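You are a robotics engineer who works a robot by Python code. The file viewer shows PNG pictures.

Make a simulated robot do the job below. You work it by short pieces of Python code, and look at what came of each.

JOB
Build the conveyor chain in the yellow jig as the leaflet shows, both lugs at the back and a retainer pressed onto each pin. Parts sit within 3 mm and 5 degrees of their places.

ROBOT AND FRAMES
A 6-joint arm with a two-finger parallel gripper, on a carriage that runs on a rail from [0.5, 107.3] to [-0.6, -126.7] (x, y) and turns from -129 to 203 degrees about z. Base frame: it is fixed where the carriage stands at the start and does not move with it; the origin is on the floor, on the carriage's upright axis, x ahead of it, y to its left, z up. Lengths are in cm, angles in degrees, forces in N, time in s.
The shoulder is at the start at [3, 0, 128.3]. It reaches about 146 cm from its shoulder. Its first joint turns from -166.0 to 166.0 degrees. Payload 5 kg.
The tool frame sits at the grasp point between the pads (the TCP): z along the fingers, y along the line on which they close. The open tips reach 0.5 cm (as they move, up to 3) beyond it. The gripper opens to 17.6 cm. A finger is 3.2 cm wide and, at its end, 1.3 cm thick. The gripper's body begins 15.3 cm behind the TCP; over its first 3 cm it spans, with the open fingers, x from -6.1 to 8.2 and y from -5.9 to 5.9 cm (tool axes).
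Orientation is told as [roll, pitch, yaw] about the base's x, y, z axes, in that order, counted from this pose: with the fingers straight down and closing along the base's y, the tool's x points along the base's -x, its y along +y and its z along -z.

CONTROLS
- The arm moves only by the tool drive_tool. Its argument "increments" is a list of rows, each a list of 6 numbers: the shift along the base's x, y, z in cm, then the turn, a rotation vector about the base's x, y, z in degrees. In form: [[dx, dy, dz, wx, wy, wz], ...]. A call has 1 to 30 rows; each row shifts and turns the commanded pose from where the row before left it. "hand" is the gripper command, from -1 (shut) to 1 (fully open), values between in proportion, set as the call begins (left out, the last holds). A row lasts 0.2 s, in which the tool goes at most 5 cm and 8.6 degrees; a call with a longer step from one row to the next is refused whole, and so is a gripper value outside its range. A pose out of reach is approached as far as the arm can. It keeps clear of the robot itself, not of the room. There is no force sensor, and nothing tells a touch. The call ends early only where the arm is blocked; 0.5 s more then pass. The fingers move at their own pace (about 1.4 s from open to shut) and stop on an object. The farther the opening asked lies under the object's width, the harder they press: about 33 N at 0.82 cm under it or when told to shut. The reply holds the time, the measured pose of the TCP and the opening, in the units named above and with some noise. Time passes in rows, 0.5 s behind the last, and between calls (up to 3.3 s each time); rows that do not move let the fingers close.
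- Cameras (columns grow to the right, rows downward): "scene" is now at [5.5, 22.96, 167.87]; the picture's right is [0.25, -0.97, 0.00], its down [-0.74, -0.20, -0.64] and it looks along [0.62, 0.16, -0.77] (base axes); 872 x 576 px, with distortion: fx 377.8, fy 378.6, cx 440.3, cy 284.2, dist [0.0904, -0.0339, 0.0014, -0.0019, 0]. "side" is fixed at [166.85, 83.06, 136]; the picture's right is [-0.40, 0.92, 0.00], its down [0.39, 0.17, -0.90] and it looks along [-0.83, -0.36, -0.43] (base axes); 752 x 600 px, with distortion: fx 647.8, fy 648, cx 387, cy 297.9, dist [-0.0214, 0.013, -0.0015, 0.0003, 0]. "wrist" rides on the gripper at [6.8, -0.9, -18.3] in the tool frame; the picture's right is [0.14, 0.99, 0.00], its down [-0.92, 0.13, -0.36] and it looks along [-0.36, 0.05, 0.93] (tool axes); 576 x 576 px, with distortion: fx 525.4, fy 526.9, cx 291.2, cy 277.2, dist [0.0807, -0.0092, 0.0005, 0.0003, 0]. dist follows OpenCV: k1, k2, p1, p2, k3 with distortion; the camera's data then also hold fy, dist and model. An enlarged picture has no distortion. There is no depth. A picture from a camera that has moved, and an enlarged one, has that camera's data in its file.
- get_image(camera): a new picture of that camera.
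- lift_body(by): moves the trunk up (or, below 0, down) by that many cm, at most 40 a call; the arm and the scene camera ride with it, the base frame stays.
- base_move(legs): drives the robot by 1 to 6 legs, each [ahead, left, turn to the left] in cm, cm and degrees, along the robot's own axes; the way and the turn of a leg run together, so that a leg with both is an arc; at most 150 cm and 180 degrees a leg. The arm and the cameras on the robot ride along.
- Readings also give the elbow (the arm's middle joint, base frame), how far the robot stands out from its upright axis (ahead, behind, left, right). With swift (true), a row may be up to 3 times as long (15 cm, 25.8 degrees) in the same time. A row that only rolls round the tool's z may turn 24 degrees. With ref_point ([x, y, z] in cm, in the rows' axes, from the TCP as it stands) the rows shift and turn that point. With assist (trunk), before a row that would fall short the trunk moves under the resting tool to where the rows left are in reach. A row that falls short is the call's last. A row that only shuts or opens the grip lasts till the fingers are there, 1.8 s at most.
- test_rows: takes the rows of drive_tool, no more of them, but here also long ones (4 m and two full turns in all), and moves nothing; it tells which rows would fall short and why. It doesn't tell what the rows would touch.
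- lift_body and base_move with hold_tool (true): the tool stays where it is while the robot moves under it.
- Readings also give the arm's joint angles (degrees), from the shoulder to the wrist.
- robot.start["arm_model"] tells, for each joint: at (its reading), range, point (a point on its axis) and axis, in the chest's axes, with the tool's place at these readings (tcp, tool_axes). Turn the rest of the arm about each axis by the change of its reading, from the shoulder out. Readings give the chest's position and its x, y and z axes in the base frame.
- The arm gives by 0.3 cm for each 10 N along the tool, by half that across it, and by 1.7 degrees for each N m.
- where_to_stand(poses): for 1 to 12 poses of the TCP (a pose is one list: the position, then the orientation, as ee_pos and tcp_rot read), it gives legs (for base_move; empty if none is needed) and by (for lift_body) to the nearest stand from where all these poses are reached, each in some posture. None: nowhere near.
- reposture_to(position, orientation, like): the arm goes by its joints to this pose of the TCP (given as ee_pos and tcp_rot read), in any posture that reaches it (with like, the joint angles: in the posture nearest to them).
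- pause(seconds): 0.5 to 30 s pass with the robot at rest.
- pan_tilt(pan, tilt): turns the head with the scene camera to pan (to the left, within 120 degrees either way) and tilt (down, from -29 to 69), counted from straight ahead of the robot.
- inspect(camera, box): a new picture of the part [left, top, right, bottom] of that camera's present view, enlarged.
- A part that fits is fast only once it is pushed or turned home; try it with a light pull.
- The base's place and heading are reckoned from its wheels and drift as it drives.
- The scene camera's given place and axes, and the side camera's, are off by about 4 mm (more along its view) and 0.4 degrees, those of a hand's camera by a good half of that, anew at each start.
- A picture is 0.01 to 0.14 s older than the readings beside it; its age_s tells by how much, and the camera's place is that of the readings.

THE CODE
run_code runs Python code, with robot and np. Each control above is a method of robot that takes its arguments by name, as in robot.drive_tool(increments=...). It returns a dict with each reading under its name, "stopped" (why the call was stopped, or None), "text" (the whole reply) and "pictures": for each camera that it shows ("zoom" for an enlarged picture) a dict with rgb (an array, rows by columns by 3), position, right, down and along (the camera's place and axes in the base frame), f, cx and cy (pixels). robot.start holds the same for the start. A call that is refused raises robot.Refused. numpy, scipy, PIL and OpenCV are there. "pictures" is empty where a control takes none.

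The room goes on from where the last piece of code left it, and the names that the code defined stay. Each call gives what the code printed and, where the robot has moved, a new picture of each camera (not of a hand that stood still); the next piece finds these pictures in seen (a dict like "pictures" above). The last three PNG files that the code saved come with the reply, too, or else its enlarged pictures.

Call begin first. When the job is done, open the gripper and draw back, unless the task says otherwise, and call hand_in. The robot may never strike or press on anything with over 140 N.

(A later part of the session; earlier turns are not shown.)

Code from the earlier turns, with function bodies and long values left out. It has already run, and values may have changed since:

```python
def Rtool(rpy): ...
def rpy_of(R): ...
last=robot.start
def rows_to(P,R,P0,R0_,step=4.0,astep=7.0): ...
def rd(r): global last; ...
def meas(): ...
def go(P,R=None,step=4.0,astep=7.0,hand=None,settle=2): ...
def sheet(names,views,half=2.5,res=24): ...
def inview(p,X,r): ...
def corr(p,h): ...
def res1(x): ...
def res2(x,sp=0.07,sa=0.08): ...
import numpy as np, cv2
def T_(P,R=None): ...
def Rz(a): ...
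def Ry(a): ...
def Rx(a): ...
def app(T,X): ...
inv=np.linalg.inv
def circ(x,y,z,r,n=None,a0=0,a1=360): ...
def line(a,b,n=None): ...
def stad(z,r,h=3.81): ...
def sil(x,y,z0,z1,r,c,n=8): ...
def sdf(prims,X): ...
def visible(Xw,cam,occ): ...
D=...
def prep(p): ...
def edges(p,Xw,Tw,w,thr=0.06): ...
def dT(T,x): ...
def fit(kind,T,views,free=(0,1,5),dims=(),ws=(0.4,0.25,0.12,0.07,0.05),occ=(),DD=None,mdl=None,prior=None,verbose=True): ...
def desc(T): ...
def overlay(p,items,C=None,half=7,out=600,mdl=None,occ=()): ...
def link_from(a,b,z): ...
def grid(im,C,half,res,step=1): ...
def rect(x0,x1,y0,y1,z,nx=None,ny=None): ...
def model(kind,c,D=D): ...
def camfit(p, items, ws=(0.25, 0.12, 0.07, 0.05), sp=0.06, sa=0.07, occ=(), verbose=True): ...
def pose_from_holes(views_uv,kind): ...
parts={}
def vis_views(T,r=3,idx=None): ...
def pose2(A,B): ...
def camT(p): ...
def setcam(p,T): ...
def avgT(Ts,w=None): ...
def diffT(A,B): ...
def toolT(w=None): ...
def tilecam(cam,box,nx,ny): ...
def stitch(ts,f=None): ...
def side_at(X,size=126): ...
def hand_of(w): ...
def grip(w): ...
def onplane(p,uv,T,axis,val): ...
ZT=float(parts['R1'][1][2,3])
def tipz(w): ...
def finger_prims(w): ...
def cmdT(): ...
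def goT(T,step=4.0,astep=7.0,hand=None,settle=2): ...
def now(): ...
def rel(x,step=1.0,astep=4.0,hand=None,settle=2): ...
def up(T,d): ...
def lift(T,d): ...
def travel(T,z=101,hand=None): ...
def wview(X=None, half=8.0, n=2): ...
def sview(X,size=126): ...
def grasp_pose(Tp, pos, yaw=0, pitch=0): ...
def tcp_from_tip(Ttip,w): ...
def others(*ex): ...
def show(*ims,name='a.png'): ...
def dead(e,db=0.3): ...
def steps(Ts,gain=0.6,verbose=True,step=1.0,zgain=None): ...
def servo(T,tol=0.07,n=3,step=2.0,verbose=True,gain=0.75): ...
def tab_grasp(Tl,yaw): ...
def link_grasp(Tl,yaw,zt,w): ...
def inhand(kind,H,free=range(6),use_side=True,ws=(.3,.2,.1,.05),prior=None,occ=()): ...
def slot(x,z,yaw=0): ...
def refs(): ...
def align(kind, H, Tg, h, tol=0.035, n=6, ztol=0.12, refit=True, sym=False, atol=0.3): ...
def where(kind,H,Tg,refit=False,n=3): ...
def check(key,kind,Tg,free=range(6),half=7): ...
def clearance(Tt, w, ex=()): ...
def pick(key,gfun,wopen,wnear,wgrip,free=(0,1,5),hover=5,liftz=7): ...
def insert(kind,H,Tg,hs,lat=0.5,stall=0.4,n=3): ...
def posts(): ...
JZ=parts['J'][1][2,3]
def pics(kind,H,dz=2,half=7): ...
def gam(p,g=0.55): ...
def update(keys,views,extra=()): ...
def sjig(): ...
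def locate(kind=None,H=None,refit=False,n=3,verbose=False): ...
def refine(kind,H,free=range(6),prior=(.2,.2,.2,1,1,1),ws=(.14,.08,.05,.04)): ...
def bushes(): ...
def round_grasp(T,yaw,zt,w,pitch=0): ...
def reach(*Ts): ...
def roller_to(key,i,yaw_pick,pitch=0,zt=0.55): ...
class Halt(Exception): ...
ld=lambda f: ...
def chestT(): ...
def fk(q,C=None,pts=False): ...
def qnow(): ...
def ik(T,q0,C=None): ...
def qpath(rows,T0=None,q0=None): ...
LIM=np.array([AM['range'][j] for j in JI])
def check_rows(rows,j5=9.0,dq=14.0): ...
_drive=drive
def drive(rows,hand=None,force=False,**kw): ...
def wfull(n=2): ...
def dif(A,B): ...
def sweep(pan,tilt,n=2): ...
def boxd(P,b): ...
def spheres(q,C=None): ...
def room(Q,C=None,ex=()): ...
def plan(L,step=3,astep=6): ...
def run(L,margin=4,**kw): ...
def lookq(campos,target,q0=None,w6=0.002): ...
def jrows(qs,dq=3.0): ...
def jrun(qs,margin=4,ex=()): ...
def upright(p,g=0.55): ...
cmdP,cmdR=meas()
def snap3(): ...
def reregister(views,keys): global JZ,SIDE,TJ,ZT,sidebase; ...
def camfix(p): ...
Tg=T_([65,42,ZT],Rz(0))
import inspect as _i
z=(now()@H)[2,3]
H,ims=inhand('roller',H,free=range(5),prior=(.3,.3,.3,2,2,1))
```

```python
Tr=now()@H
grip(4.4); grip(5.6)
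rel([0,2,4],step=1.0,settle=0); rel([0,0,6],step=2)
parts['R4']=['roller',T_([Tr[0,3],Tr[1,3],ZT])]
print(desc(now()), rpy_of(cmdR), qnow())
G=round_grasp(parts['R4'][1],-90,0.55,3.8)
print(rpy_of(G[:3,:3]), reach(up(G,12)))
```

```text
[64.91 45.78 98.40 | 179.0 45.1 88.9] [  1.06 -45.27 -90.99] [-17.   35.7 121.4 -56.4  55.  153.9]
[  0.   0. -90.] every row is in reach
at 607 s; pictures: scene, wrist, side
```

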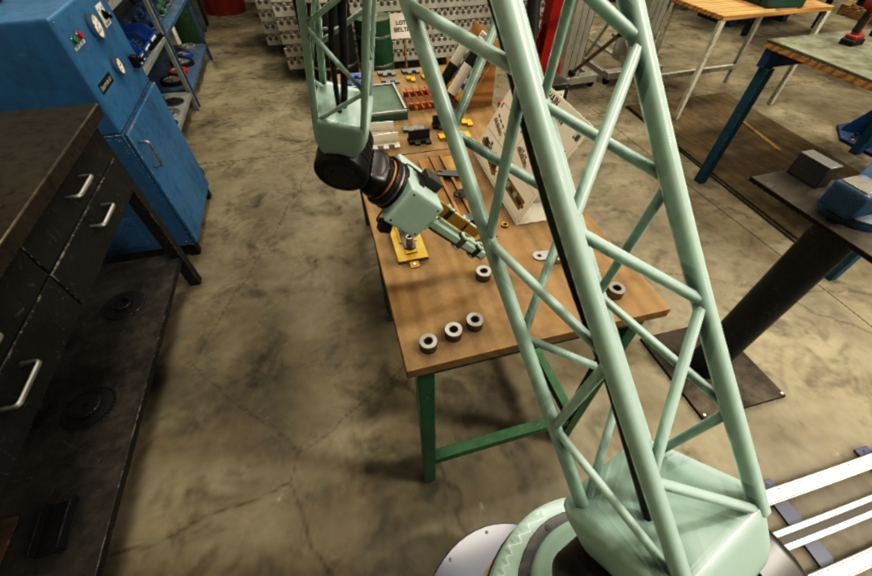

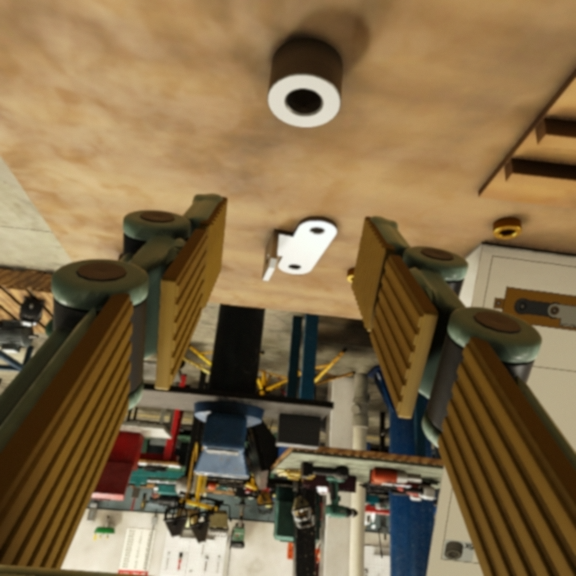

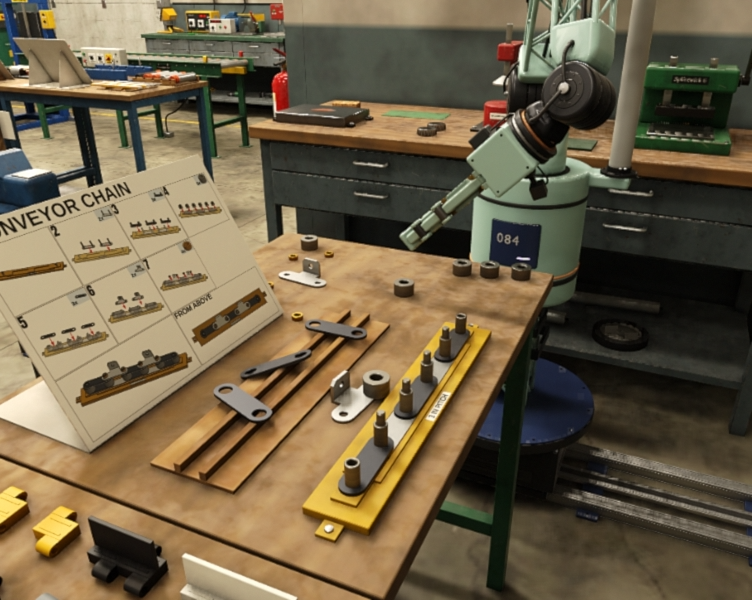

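```python
go([65,44,103],[0,0,-60]); go([65,42,101],[0,0,0])
print(qnow())
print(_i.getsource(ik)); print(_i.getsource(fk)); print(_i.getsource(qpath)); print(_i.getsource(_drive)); print(LIM)
```

```text
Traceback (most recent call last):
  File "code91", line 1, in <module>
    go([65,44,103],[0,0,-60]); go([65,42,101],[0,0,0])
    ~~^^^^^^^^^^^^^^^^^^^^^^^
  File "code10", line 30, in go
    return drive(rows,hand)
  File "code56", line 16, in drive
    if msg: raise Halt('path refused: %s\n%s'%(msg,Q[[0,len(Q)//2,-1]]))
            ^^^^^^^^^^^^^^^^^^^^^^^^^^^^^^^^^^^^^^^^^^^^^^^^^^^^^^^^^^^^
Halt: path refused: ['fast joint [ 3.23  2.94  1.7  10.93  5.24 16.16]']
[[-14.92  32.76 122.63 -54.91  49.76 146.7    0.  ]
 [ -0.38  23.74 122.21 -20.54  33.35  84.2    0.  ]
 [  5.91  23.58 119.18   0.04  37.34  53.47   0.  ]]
at 607 s; pictures: none, as the robot has not moved
```

```python
go([65,44,103],[0,0,-90],astep=4); go([65,42,101],[0,0,0],astep=6)
print(qnow())
print(LIM)
```

```text
[  7.7  25.4 119.5   0.   35.4  -8.5]
[[-164.  164.]
 [ -84.  118.]
 [   2.  147.]
 [-164.  164.]
 [-115.  115.]
 [-172.  172.]]
at 614 s; pictures: scene, wrist, side
```

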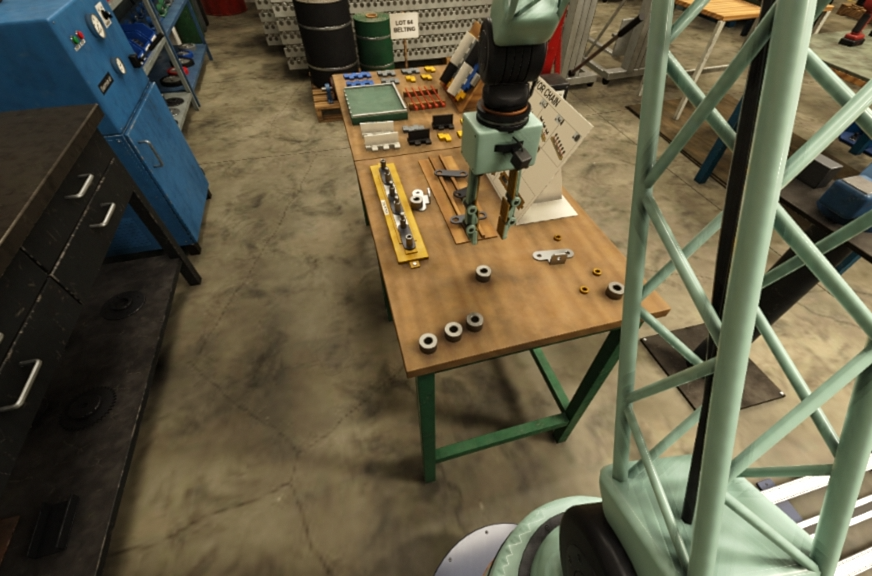

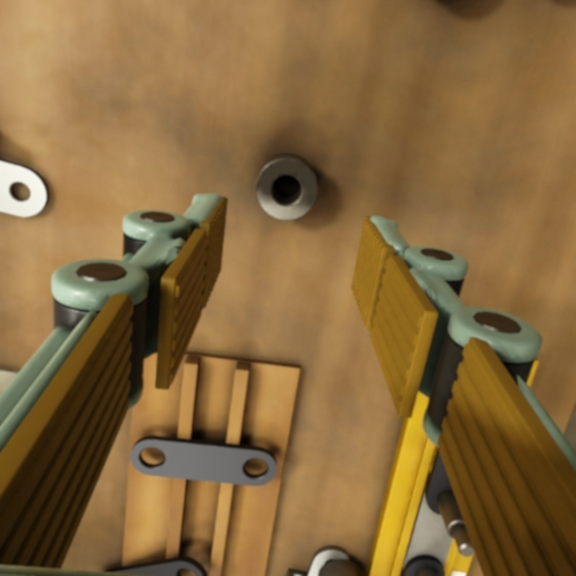

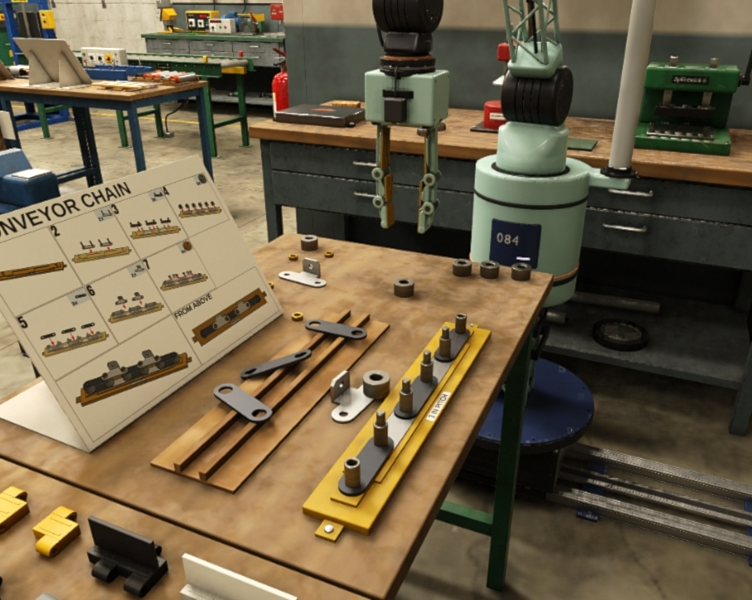

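```python
np.set_printoptions(linewidth=200)
q0=qnow(); C0=chestT()
for dz in (0,5,10):
    C=lift(C0,dz); print('trunk',dz)
    for nm,G in [('R1',round_grasp(parts['R1'][1],103,.55,3.8)),('R3',round_grasp(parts['R3'][1],103,.55,3.8)),('R6',round_grasp(parts['R6'][1],0,.55,3.8)),('R4',round_grasp(parts['R4'][1],0,.55,3.8)),('R5',round_grasp(parts['R5'][1],90,.55,3.8))]+[('b%d'%i,round_grasp(T_([b[0],b[1],JZ+1.11]),0,.55,3.8)) for i,b in enumerate(bushes()) if i in(0,4,5)]+[('b5p',round_grasp(T_([bushes()[5][0],bushes()[5][1],JZ+1.11]),0,.55,3.8,-10))]:
        a,e=ik(G,q0,C); b,e2=ik(lift(G,8),q0,C)
        print(' ',nm,np.round(a,0),round(e,2),np.round(b,0),round(e2,2))
```

```text
trunk 0
  R1 [-12.  29. 143.   0.   8. -92.] 0.0 [-12.  20. 140.   0.  19. -92.] 0.0
  R3 [   2.   30.  141.    0.    9. -106.] 0.0 [   2.   21.  138.    0.   20. -106.] 0.0
  R6 [ 37.  34. 126.  -0.  20. -38.] 0.0 [ 37.  28. 124.   0.  29. -38.] 0.0
  R4 [  8.  35. 124.  -0.  21.  -9.] 0.0 [  8.  29. 122.   0.  30.  -9.] 0.0
  R5 [ -1.  53.  76.   0.  51. -90.] 0.0 [ -1.  50.  73.   0.  57. -90.] 0.0
  b0 [ -5.  40. 105.   0.  35.   5.] 0.0 [ -5.  35. 103.   0.  42.   5.] 0.0
  b4 [-4. 65. 45.  0. 69.  3.] 0.0 [-4. 63. 41.  0. 76.  3.] 0.0
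  b5 [-4. 85. -0.  0. 96.  3.] 2.4 [ -4.  81.  -0.   0. 100.   3.] 3.37
  b5p [-4. 68. 41. -1. 62.  3.] 0.0 [-4. 65. 36. -1. 68.  3.] 0.0
trunk 5
  R1 [-12.  35. 144.   0.   1. -92.] 0.0 [-12.  26. 142.   0.  12. -92.] 0.0
  R3 [   2.   36.  141.    0.    3. -106.] 0.0 [   2.   27.  140.    0.   13. -106.] 0.0
  R6 [ 37.  39. 126.  -0.  15. -38.] 0.0 [ 37.  32. 125.  -0.  23. -38.] 0.0
  R4 [  8.  39. 124.  -0.  16.  -9.] 0.0 [  8.  33. 123.  -0.  24.  -9.] 0.0
  R5 [ -1.  56.  76.   0.  47. -90.] 0.0 [ -1.  52.  75.   0.  53. -90.] 0.0
  b0 [ -5.  44. 105.   0.  31.   5.] 0.0 [ -5.  38. 104.   0.  38.   5.] 0.0
  b4 [-4. 68. 46.  0. 66.  3.] 0.0 [-4. 64. 44.  0. 72.  3.] 0.0
  b5 [-4. 87. -1.  0. 93.  3.] 2.05 [-4. 83. -0.  0. 97.  3.] 2.7
  b5p [-4. 70. 42. -1. 58.  3.] 0.0 [-4. 67. 39. -1. 64.  3.] 0.0
trunk 10
  R1 [-12.  41. 144.  -0.  -5. -92.] 0.0 [-12.  32. 143.   0.   5. -92.] 0.0
  R3 [   2.   42.  142.   -0.   -3. -106.] 0.0 [   2.   32.  141.    0.    7. -106.] 0.0
  R6 [ 37.  44. 126.  -0.  10. -38.] 0.0 [ 37.  36. 126.  -0.  18. -38.] 0.0
  R4 [  8.  44. 124.  -0.  12.  -9.] 0.0 [  8.  37. 124.  -0.  19.  -9.] 0.0
  R5 [ -1.  59.  76.   0.  44. -90.] 0.0 [ -1.  55.  76.   0.  50. -90.] 0.0
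  b0 [ -5.  48. 106.  -0.  27.   5.] 0.0 [ -5.  42. 105.   0.  33.   5.] 0.0
  b4 [-4. 70. 47.  0. 63.  3.] 0.0 [-4. 66. 46.  0. 68.  3.] 0.0
  b5 [-4. 90. -1.  0. 91.  3.] 1.92 [-4. 86. -1.  0. 95.  3.] 2.24
  b5p [-4. 72. 42. -1. 55.  3.] 0.0 [-4. 68. 41. -1. 60.  3.] 0.0
at 614 s; pictures: none, as the robot has not moved
```

```python
r=rd(robot.lift_body(by=-9,hold_tool=True)); print(r['text'][:600]); cmdP,cmdR=meas(); print(cmdP,qnow())
go([65,42,101],[0,0,0])
w=wview(parts['R4'][1][:3,3]+[0,0,1],half=5); s=sview(parts['R4'][1][:3,3]+[0,0,1])
parts['R4'][1]=fit('roller',parts['R4'][1],[w,s],free=(0,1))
show(overlay(w,[parts['R4']],half=4),overlay(s,[parts['R4']],half=4))
G=round_grasp(parts['R4'][1],0,0.55,3.8,-10); print(rpy_of(G[:3,:3]),G[:3,2],ik(G,qnow()))
b=bushes()[5]; Gb=round_grasp(T_([b[0],b[1],JZ+1.11]),0,.55,3.8,-10); print(ik(Gb,qnow()),ik(lift(Gb,9),qnow()), reach(lift(Gb,10),Gb))
```

```text
time_s: 615.5
ee_pos: [64.96, 42.25, 100.92]
tcp_rot: [0.0, 0.1, -0.1]
grip_width: 5.61
joint angles: [7.7, 19.4, 0.0, 115.2, -0.1, 45.5, -8.3]
elbow: [28.58, 47.61, 164.02]
trunk travel left (down, up): [-1.1, 33.9]
robot x, y, heading: [0.1, 51.66, -0.8]
stands out: [71.1, 24.7, 79.0, 201.2]
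chest position: [0.27, 51.42, 104.36]
chest axes: [[0.9999, -0.0119, 0.0001], [0.0119, 0.9999, 0.0], [-0.0001, 0.0, 1.0]]
head pan, tilt: [-14.9, 47.9]
[ 64.96  42.25 100.92] [  7.7  19.4 115.2  -0.1  45.5  -8.3]
roller [64.90 42.09 84.91 | 0.0 0.0 0.0] n [115, 117] med 0.016 {}
[  0. -10.   0.] [ 0.17  0.   -0.98] (array([  8.85,  24.81, 129.06,   5.84,  16.34, -15.  ]), np.float64(8.571058910835596e-06))
(array([-3.79, 65.19, 35.34, -0.58, 69.48,  3.26]), np.float64(0.000522903859959456)) (array([-3.79, 65.4 , 23.93, -0.55, 80.68,  3.15]), np.float64(0.0008740496170531742)) every row is in reach
at 616 s; pictures: scene, wrist, side, a.png
```

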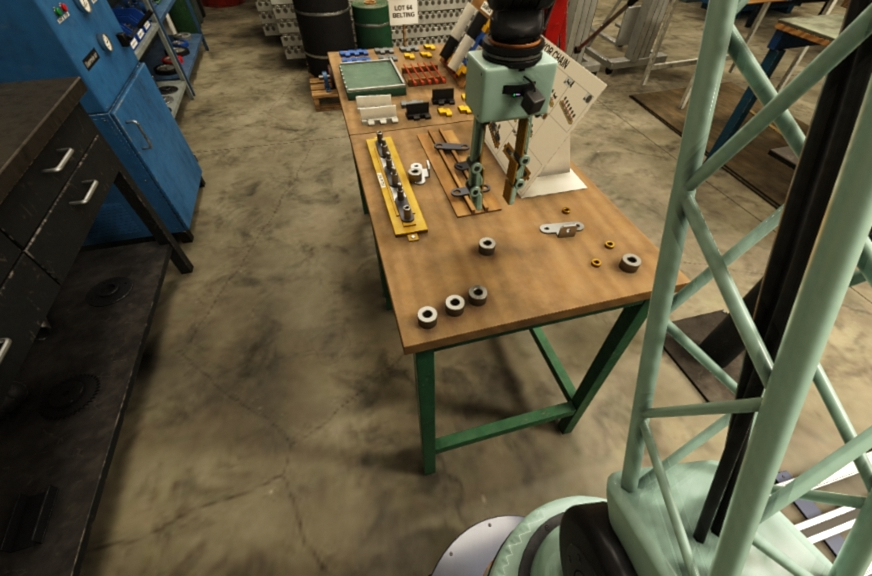

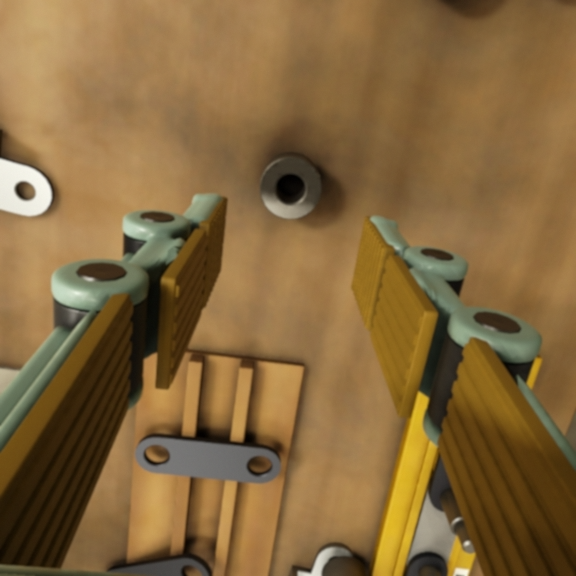

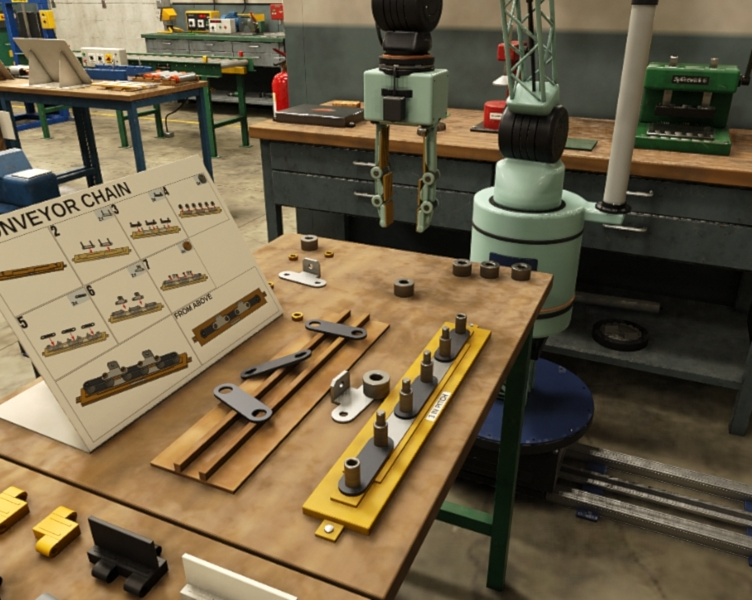

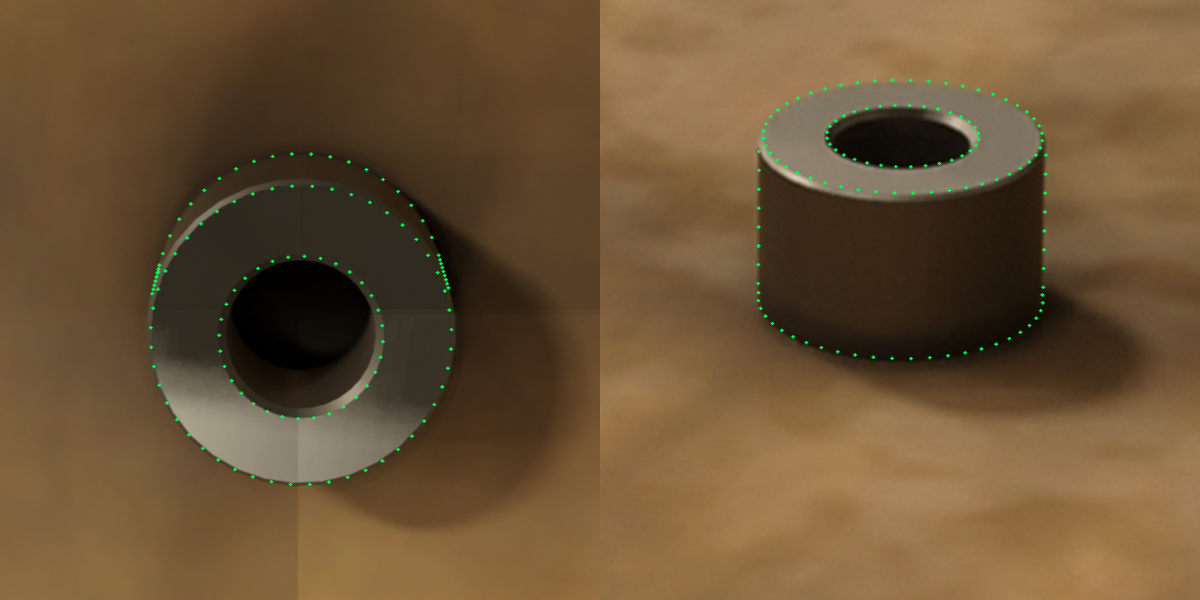

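```python
H=pick('R4',lambda T:round_grasp(T,0,0.65,3.8,-11),5.2,4.0,2.8,free=(0,1),liftz=10)
print(last['grip_width'],qnow())
H,ims=inhand('roller',H,free=range(5),prior=(.2,.2,.2,.5,.5,.01),ws=(.15,.08,.05)); show(*ims)
```

```text
tool [  0. -11.   0.] clear [(7.61, 'R3'), (8.22, 'J'), (9.0, 'B1')]
servo 1 err [ 0.1  -0.02 -0.03 -0.17  0.    0.01] bias [ 0.   -0.04  0.1   0.17 -0.   -0.01]
roller [64.94 42.10 84.91 | 0.0 0.0 0.0] n [119] med 0.009 {}
servo 2 err [-0.16 -0.06  0.1  -0.2  -0.1  -0.04] bias [-0.06  0.02 -0.06  0.33  0.1   0.04]
width 3.75 [-0.16 -0.06  0.1  -0.14 -0.11 -0.03]
3.75 [  8.9  16.4 125.2   3.6  27.6 -12.6]
roller [64.84 42.10 94.94 | 0.0 0.1 -0.0] n [116, 101] med 0.006 {}
in hand [-0.01 0.07 3.75 | -179.9 -11.1 180.0] -> [-0.01 0.04 3.80 | -179.8 -11.1 180.0] 3.75
at 629 s; pictures: scene, wrist, side, a.png
```

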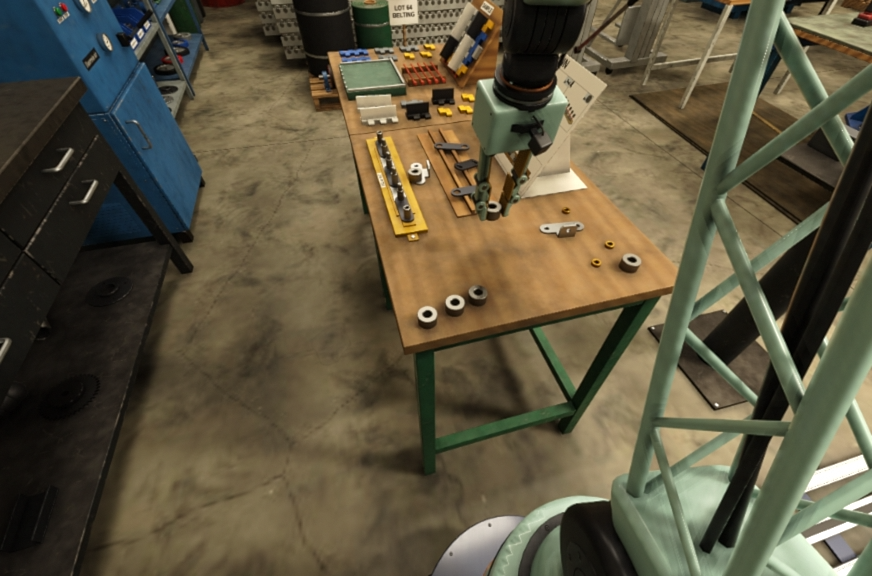

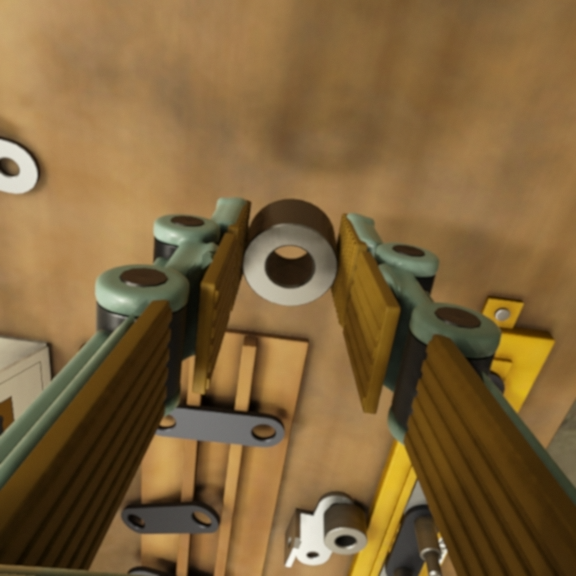

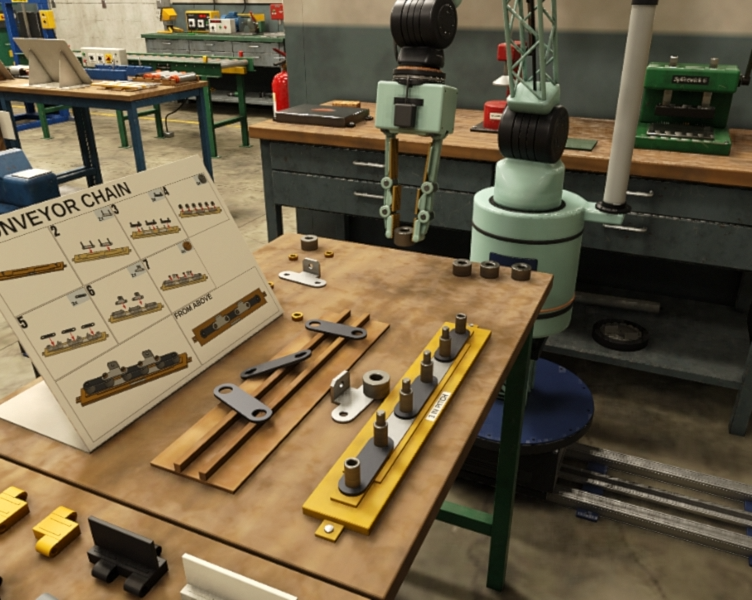

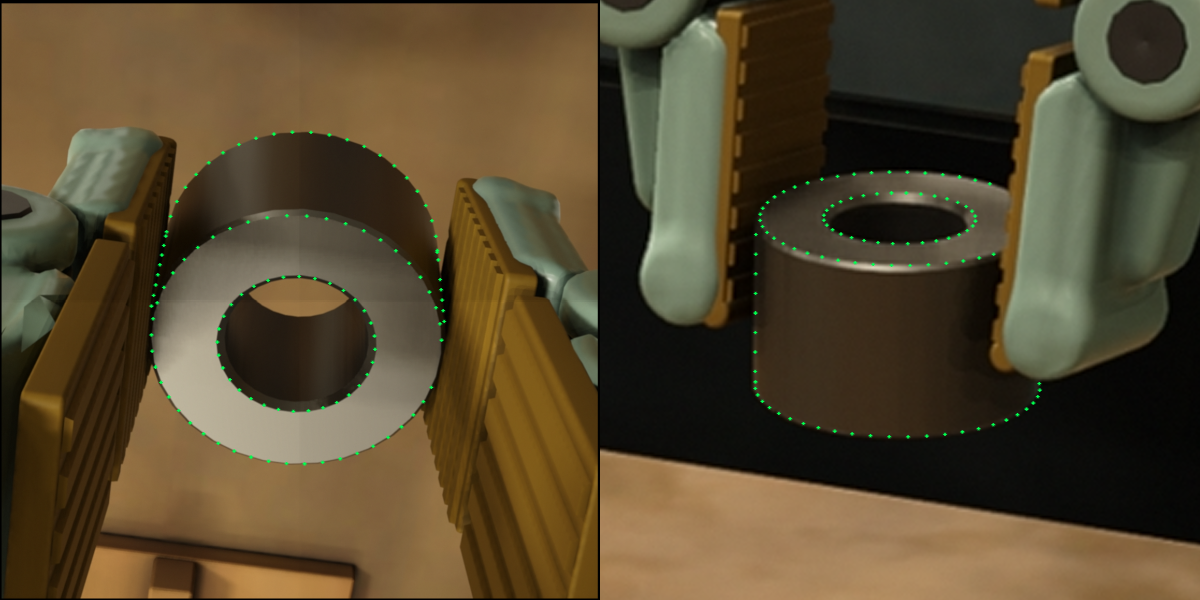

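```python
def over(H,i,h0=7,z=100):
    b=bushes()[i]; Tg=T_([b[0],b[1],JZ+1.11]); Gt=Tg@inv(H)
    travel(lift(Gt,h0),z=z); servo(lift(Gt,h0),n=1)
    assert abs(last['grip_width']-3.77)<0.15, 'grip lost'
    H=refine('roller',H,prior=(.2,.2,.2,.5,.5,.01)); Gt=Tg@inv(H)
    return H,Tg
H,Tg=over(H,5); print(qnow())
Gt=Tg@inv(H)
steps([lift(Gt,d) for d in(5.0,3.6)],verbose=False)
H=align('roller',H,Tg,3.25,tol=0.055,n=5,refit=False,sym=True)
show(*pics('roller',H,dz=0,half=5))
```

```text
Traceback (most recent call last):
  File "code96", line 3, in over
    travel(lift(Gt,h0),z=z); servo(lift(Gt,h0),n=1)
    ~~~~~~^^^^^^^^^^^^^^^^^
  File "code27", line 29, in travel
    go([T[0,3],T[1,3],max(z,T[2,3])],T[:3,:3],hand=hand,settle=0)
    ~~^^^^^^^^^^^^^^^^^^^^^^^^^^^^^^^^^^^^^^^^^^^^^^^^^^^^^^^^^^^
  File "code10", line 30, in go
    return drive(rows,hand)
  File "code56", line 16, in drive
    if msg: raise Halt('path refused: %s\n%s'%(msg,Q[[0,len(Q)//2,-1]]))
            ^^^^^^^^^^^^^^^^^^^^^^^^^^^^^^^^^^^^^^^^^^^^^^^^^^^^^^^^^^^^
Halt: path refused: ['fast joint [ 1.64  7.37 16.48  0.8   9.11  2.34]']
[[  7.06  17.85 120.31   2.5   30.87  -9.76   0.  ]
 [ -0.49  36.55  85.43  -0.41  46.9    0.07   0.  ]
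 [ -4.04  63.34  28.13  -1.14  77.4    3.51   0.  ]]
at 630 s; pictures: scene, wrist, side
```

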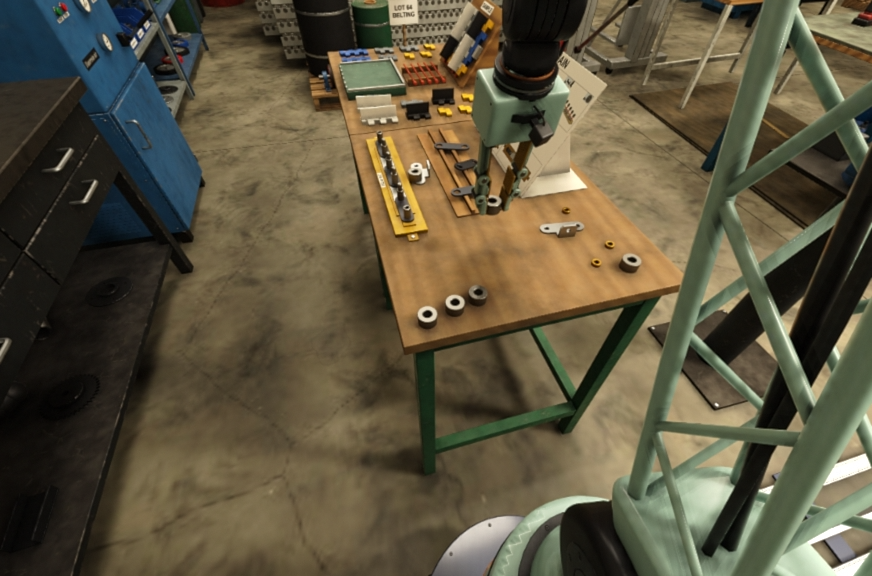

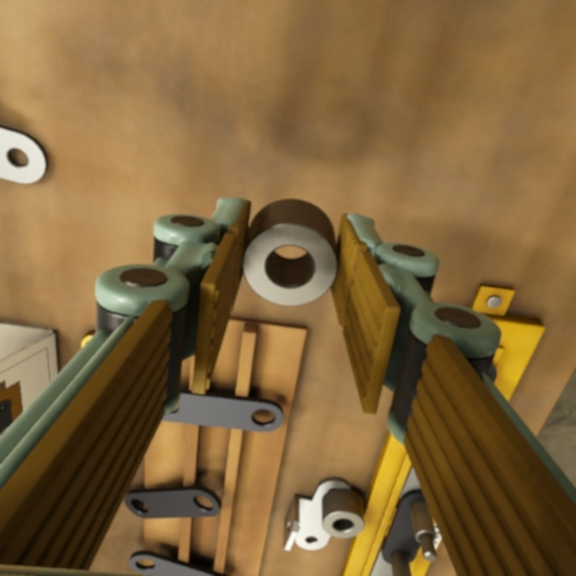

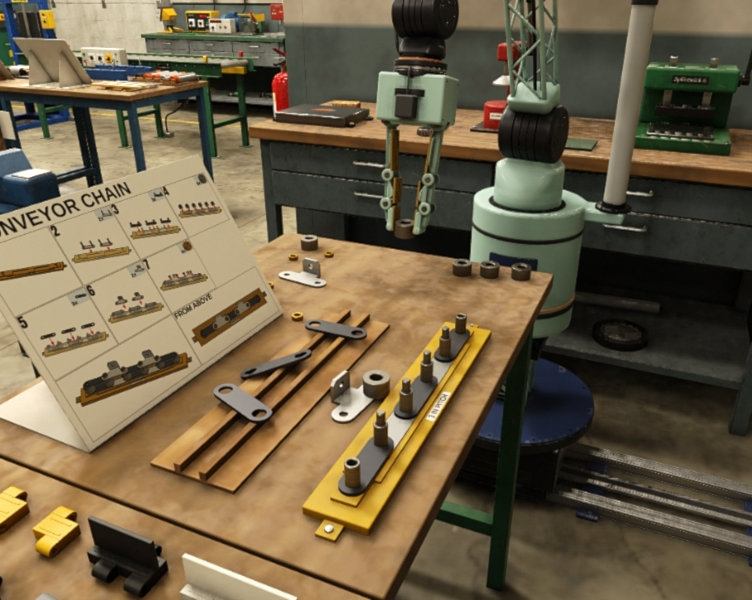

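```python
def go(P,R=None,step=4.0,astep=7.0,hand=None,settle=2):
    if R is None: R=cmdR
    elif np.shape(R)==(3,): R=Rtool(R)
    for k in (1,0.7,0.5,0.35):
        rows=rows_to(P,R,cmdP,cmdR,step*k,astep*k)+[[0]*6]*settle
        if not any(any(r) for r in rows): break
        msg,Q=check_rows(rows,dq=11.0)
        if not msg or not all(m.startswith('fast') for m in msg): break
    return drive(rows,hand)
H,Tg=over(H,5); print(qnow())
Gt=Tg@inv(H)
steps([lift(Gt,d) for d in(5.0,3.6)],verbose=False)
H=align('roller',H,Tg,3.25,tol=0.055,n=5,refit=False,sym=True)
show(*pics('roller',H,dz=0,half=5))
```

```text
servo 1 err [-0.04  0.06 -0.03 -0.07  0.06 -0.01] bias [ 0.08 -0.1   0.08  0.07 -0.06  0.01]
roller [117.28 57.27 94.10 | -0.1 0.0 -0.0] n [117, 95] med 0.008 {}
in hand [-0.01 0.04 3.80 | -179.8 -11.1 180.0] -> [0.02 0.03 3.73 | -179.9 -11.1 180.0] 3.75 vis-read [ 0.02 -0.01 -0.02]
[-3.9 62.8 32.1 -0.8 74.1  3.3]
  align 0 err [-0.03  0.03  0.41 -0.1  -0.12 -0.  ] vis-read [ 0.1   0.02 -0.12]
  align 1 err [ 0.11 -0.02 -0.05 -0.1   0.03 -0.  ] vis-read [ 0.11 -0.04  0.03]
  align 2 err [ 0.04  0.01 -0.01 -0.09 -0.04 -0.  ] vis-read [ 0.02 -0.03 -0.01]
at 641 s; pictures: scene, wrist, side, a.png
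```

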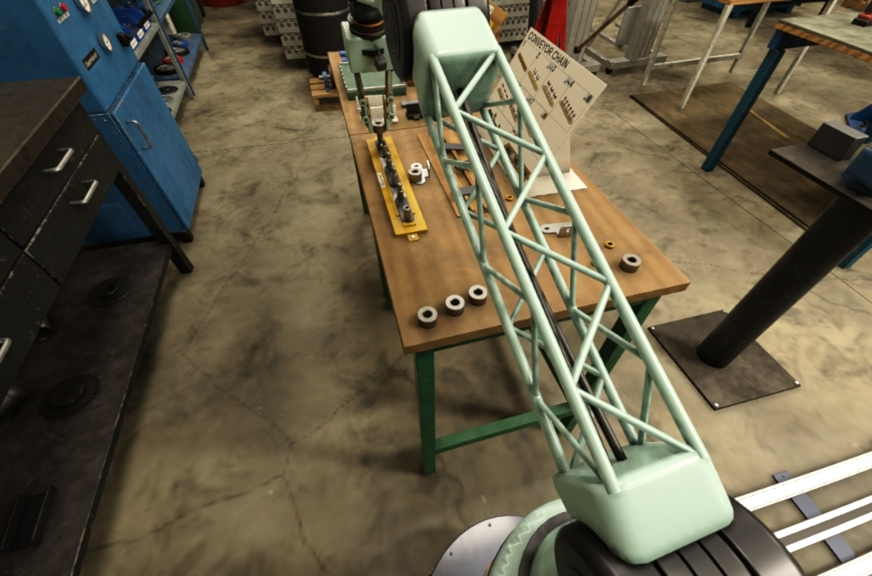

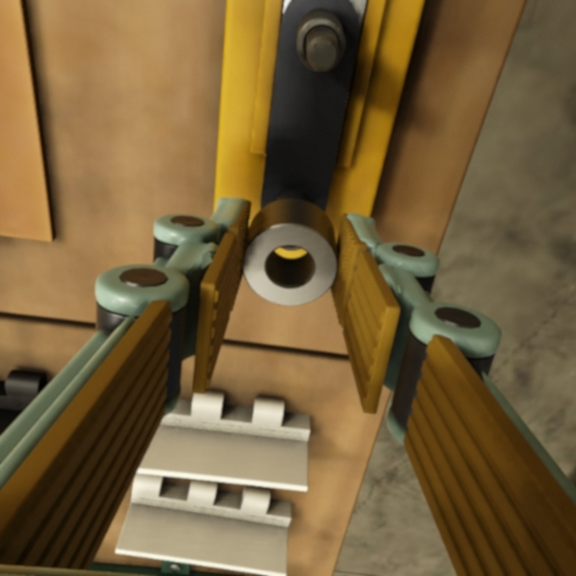

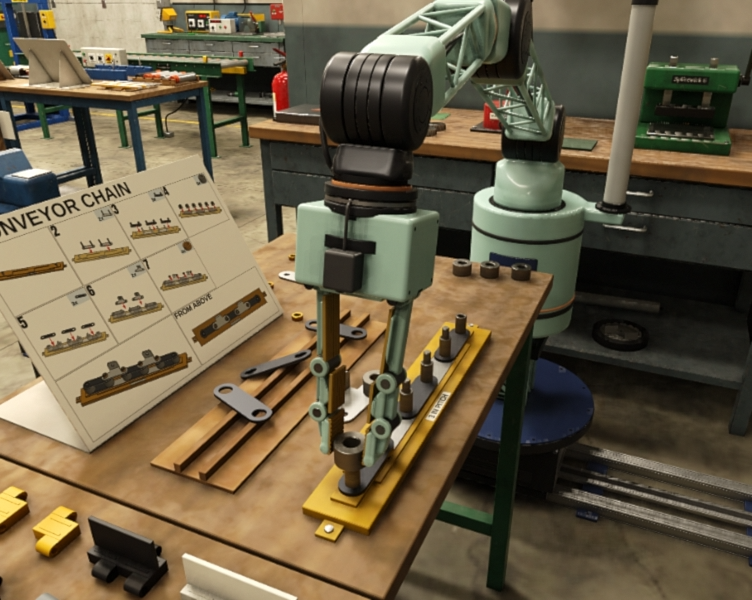

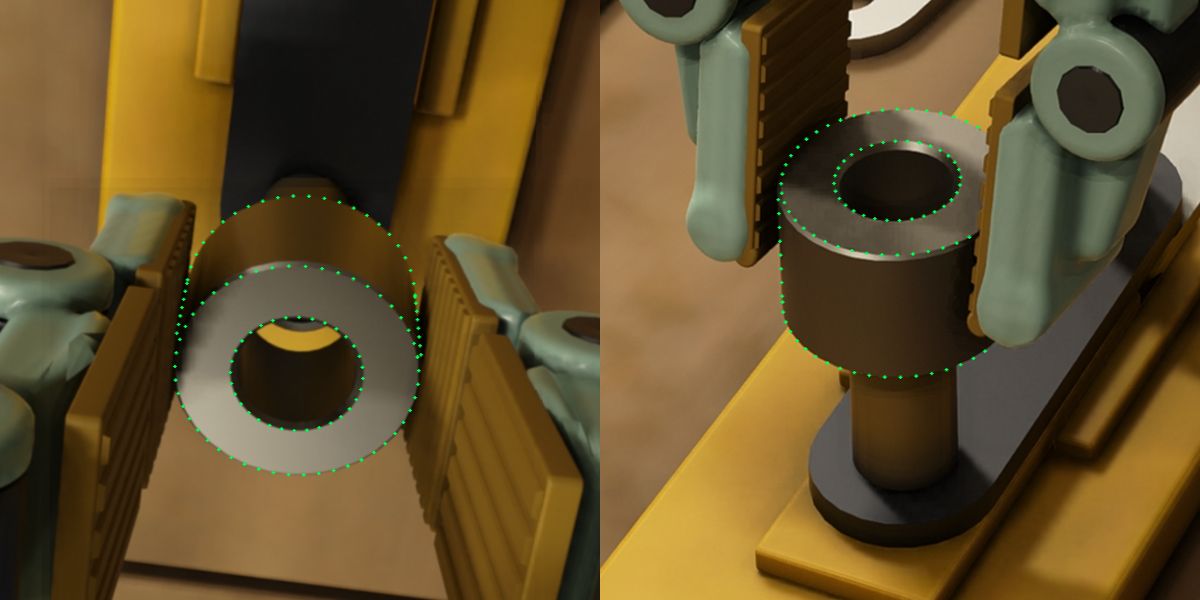

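```python
ok,e=insert('roller',H,Tg,[2.7,2.2,1.2,0.4,0.03]); print(ok,e)
show(*pics('roller',H,dz=1,half=5))
```

```text
insert 2.7 part-place [-0.03 -0.03  2.63 -0.09  0.02  0.04] push -0.07
  insert 2.2 part-place [-0.01 -0.04  2.26 -0.07 -0.06  0.  ] push -0.01
  insert 1.2 part-place [ 0.02 -0.01  1.23 -0.1   0.    0.02] push 0.02
  insert 0.4 part-place [-0.01 -0.05  0.36 -0.02  0.02  0.02] push -0.02
  insert 0.03 part-place [ 0.01 -0.04  0.01 -0.07 -0.07  0.01] push -0.04
True [ 0.01 -0.04  0.01 -0.07 -0.07  0.01]
at 647 s; pictures: scene, wrist, side, a.png
```

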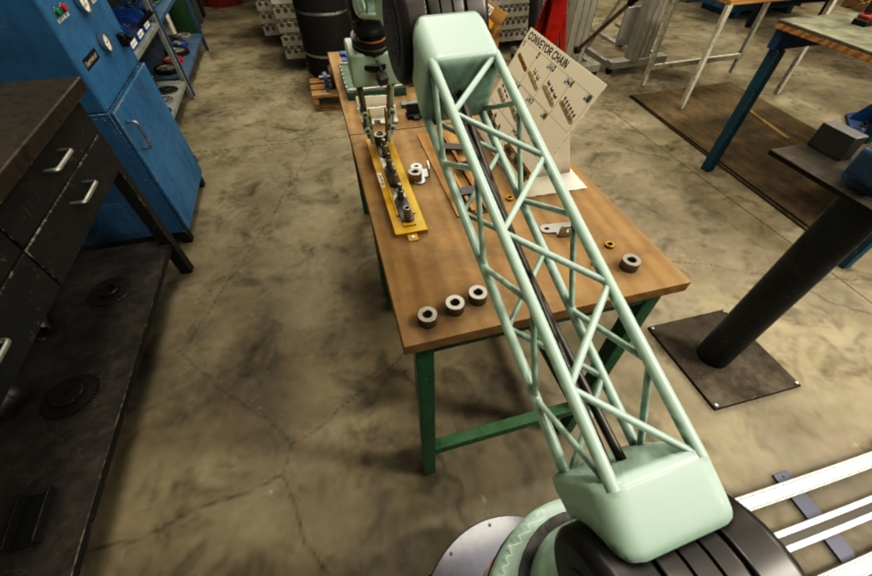

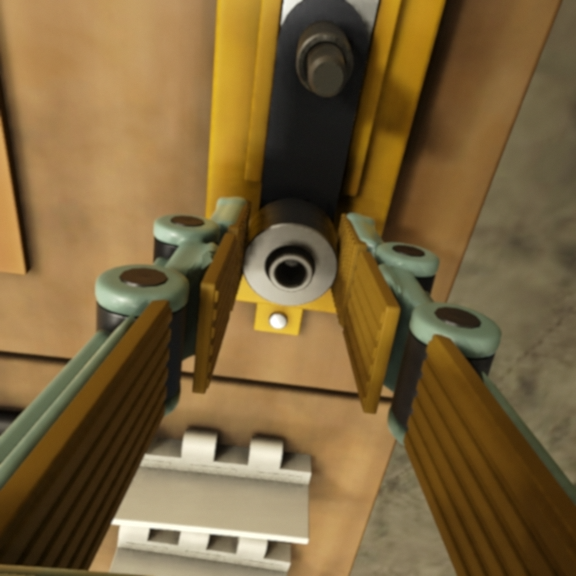

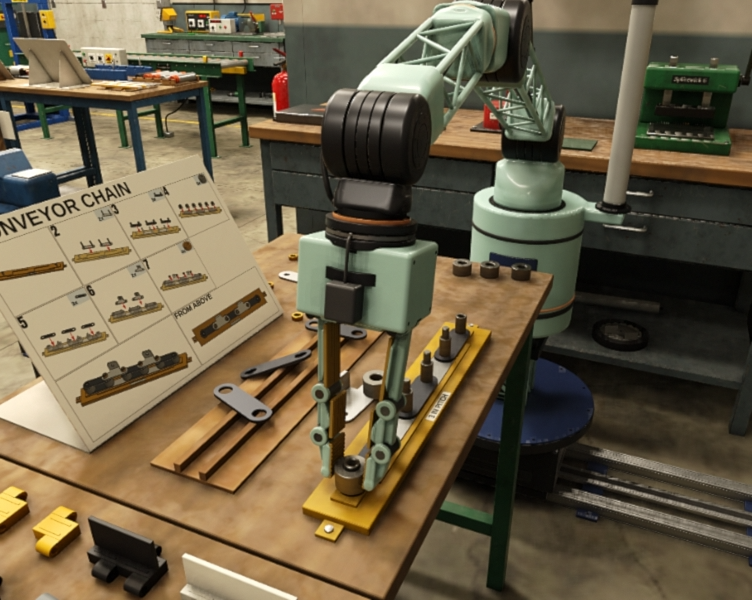

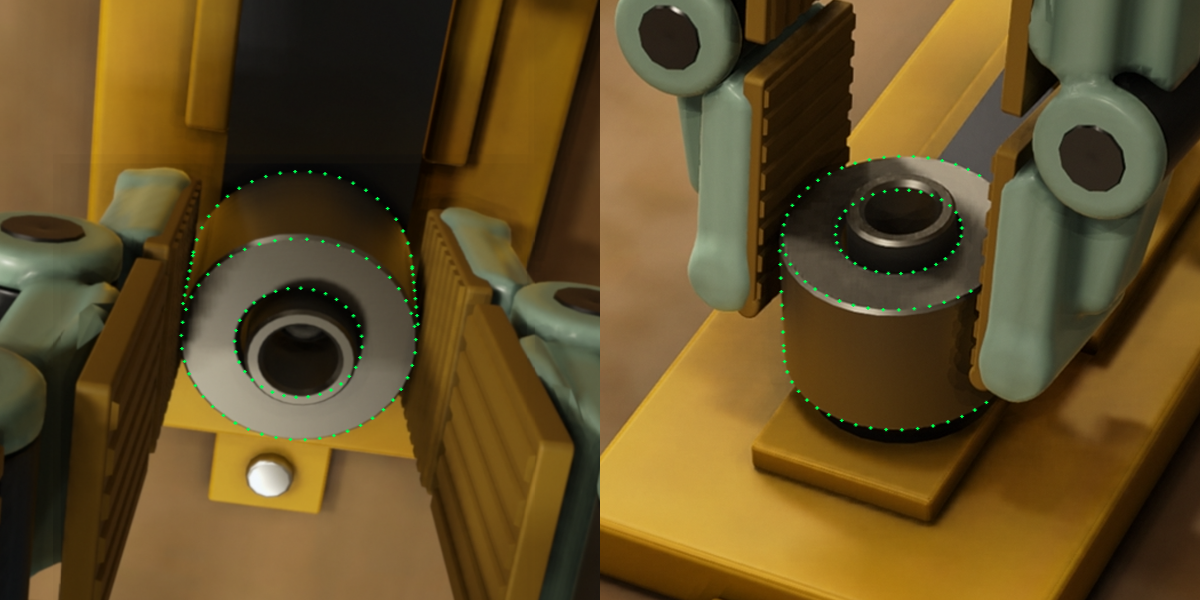

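```python
def let_go(key,Tg):
    grip(4.2); grip(5.2); rel([0,0,7],step=1.5)
    return check(key,'roller',Tg,free=range(5),half=4)
ims=let_go('R4',Tg)
G=round_grasp(parts['R5'][1],-90,0.55,3.8); print(clearance(G,5.2,['R5']))
go([108,55,100],[0,0,0]); travel(up(G,7),z=100); servo(up(G,7),n=1)
w=wview(parts['R5'][1][:3,3]+[0,0,1],half=8); s=sview(parts['R5'][1][:3,3]+[0,0,1])
T=fit('roller',parts['R5'][1],[w,s],free=range(5),ws=(.2,.1,.05)); parts['R5'][1]=T
show(ims[1],overlay(w,[parts['R5'],parts['L1']],half=7),overlay(s,[parts['R5'],parts['L1']],half=7))
```

```text
roller [117.34 57.19 87.08 | 0.0 -0.1 -0.0] n [110, 111] med 0.006 {}
R4 in jig frame [19.08 -0.07 1.12 | 0.0 -0.1 0.3] vs place [ 0.   -0.04 -0.    0.04 -0.07 -0.  ]
[(0.49, 'L1'), (0.5, 'J'), (2.58, 'P1')]
servo 0 err [-0.02 -0.07  0.   -0.1   0.11  0.18] bias [ 0.02  0.07 -0.    0.1  -0.11 -0.18]
roller [97.57 51.16 85.42 | -0.0 -0.1 -0.0] n [116, 120] med 0.010 {}
at 656 s; pictures: scene, wrist, side, a.png
```

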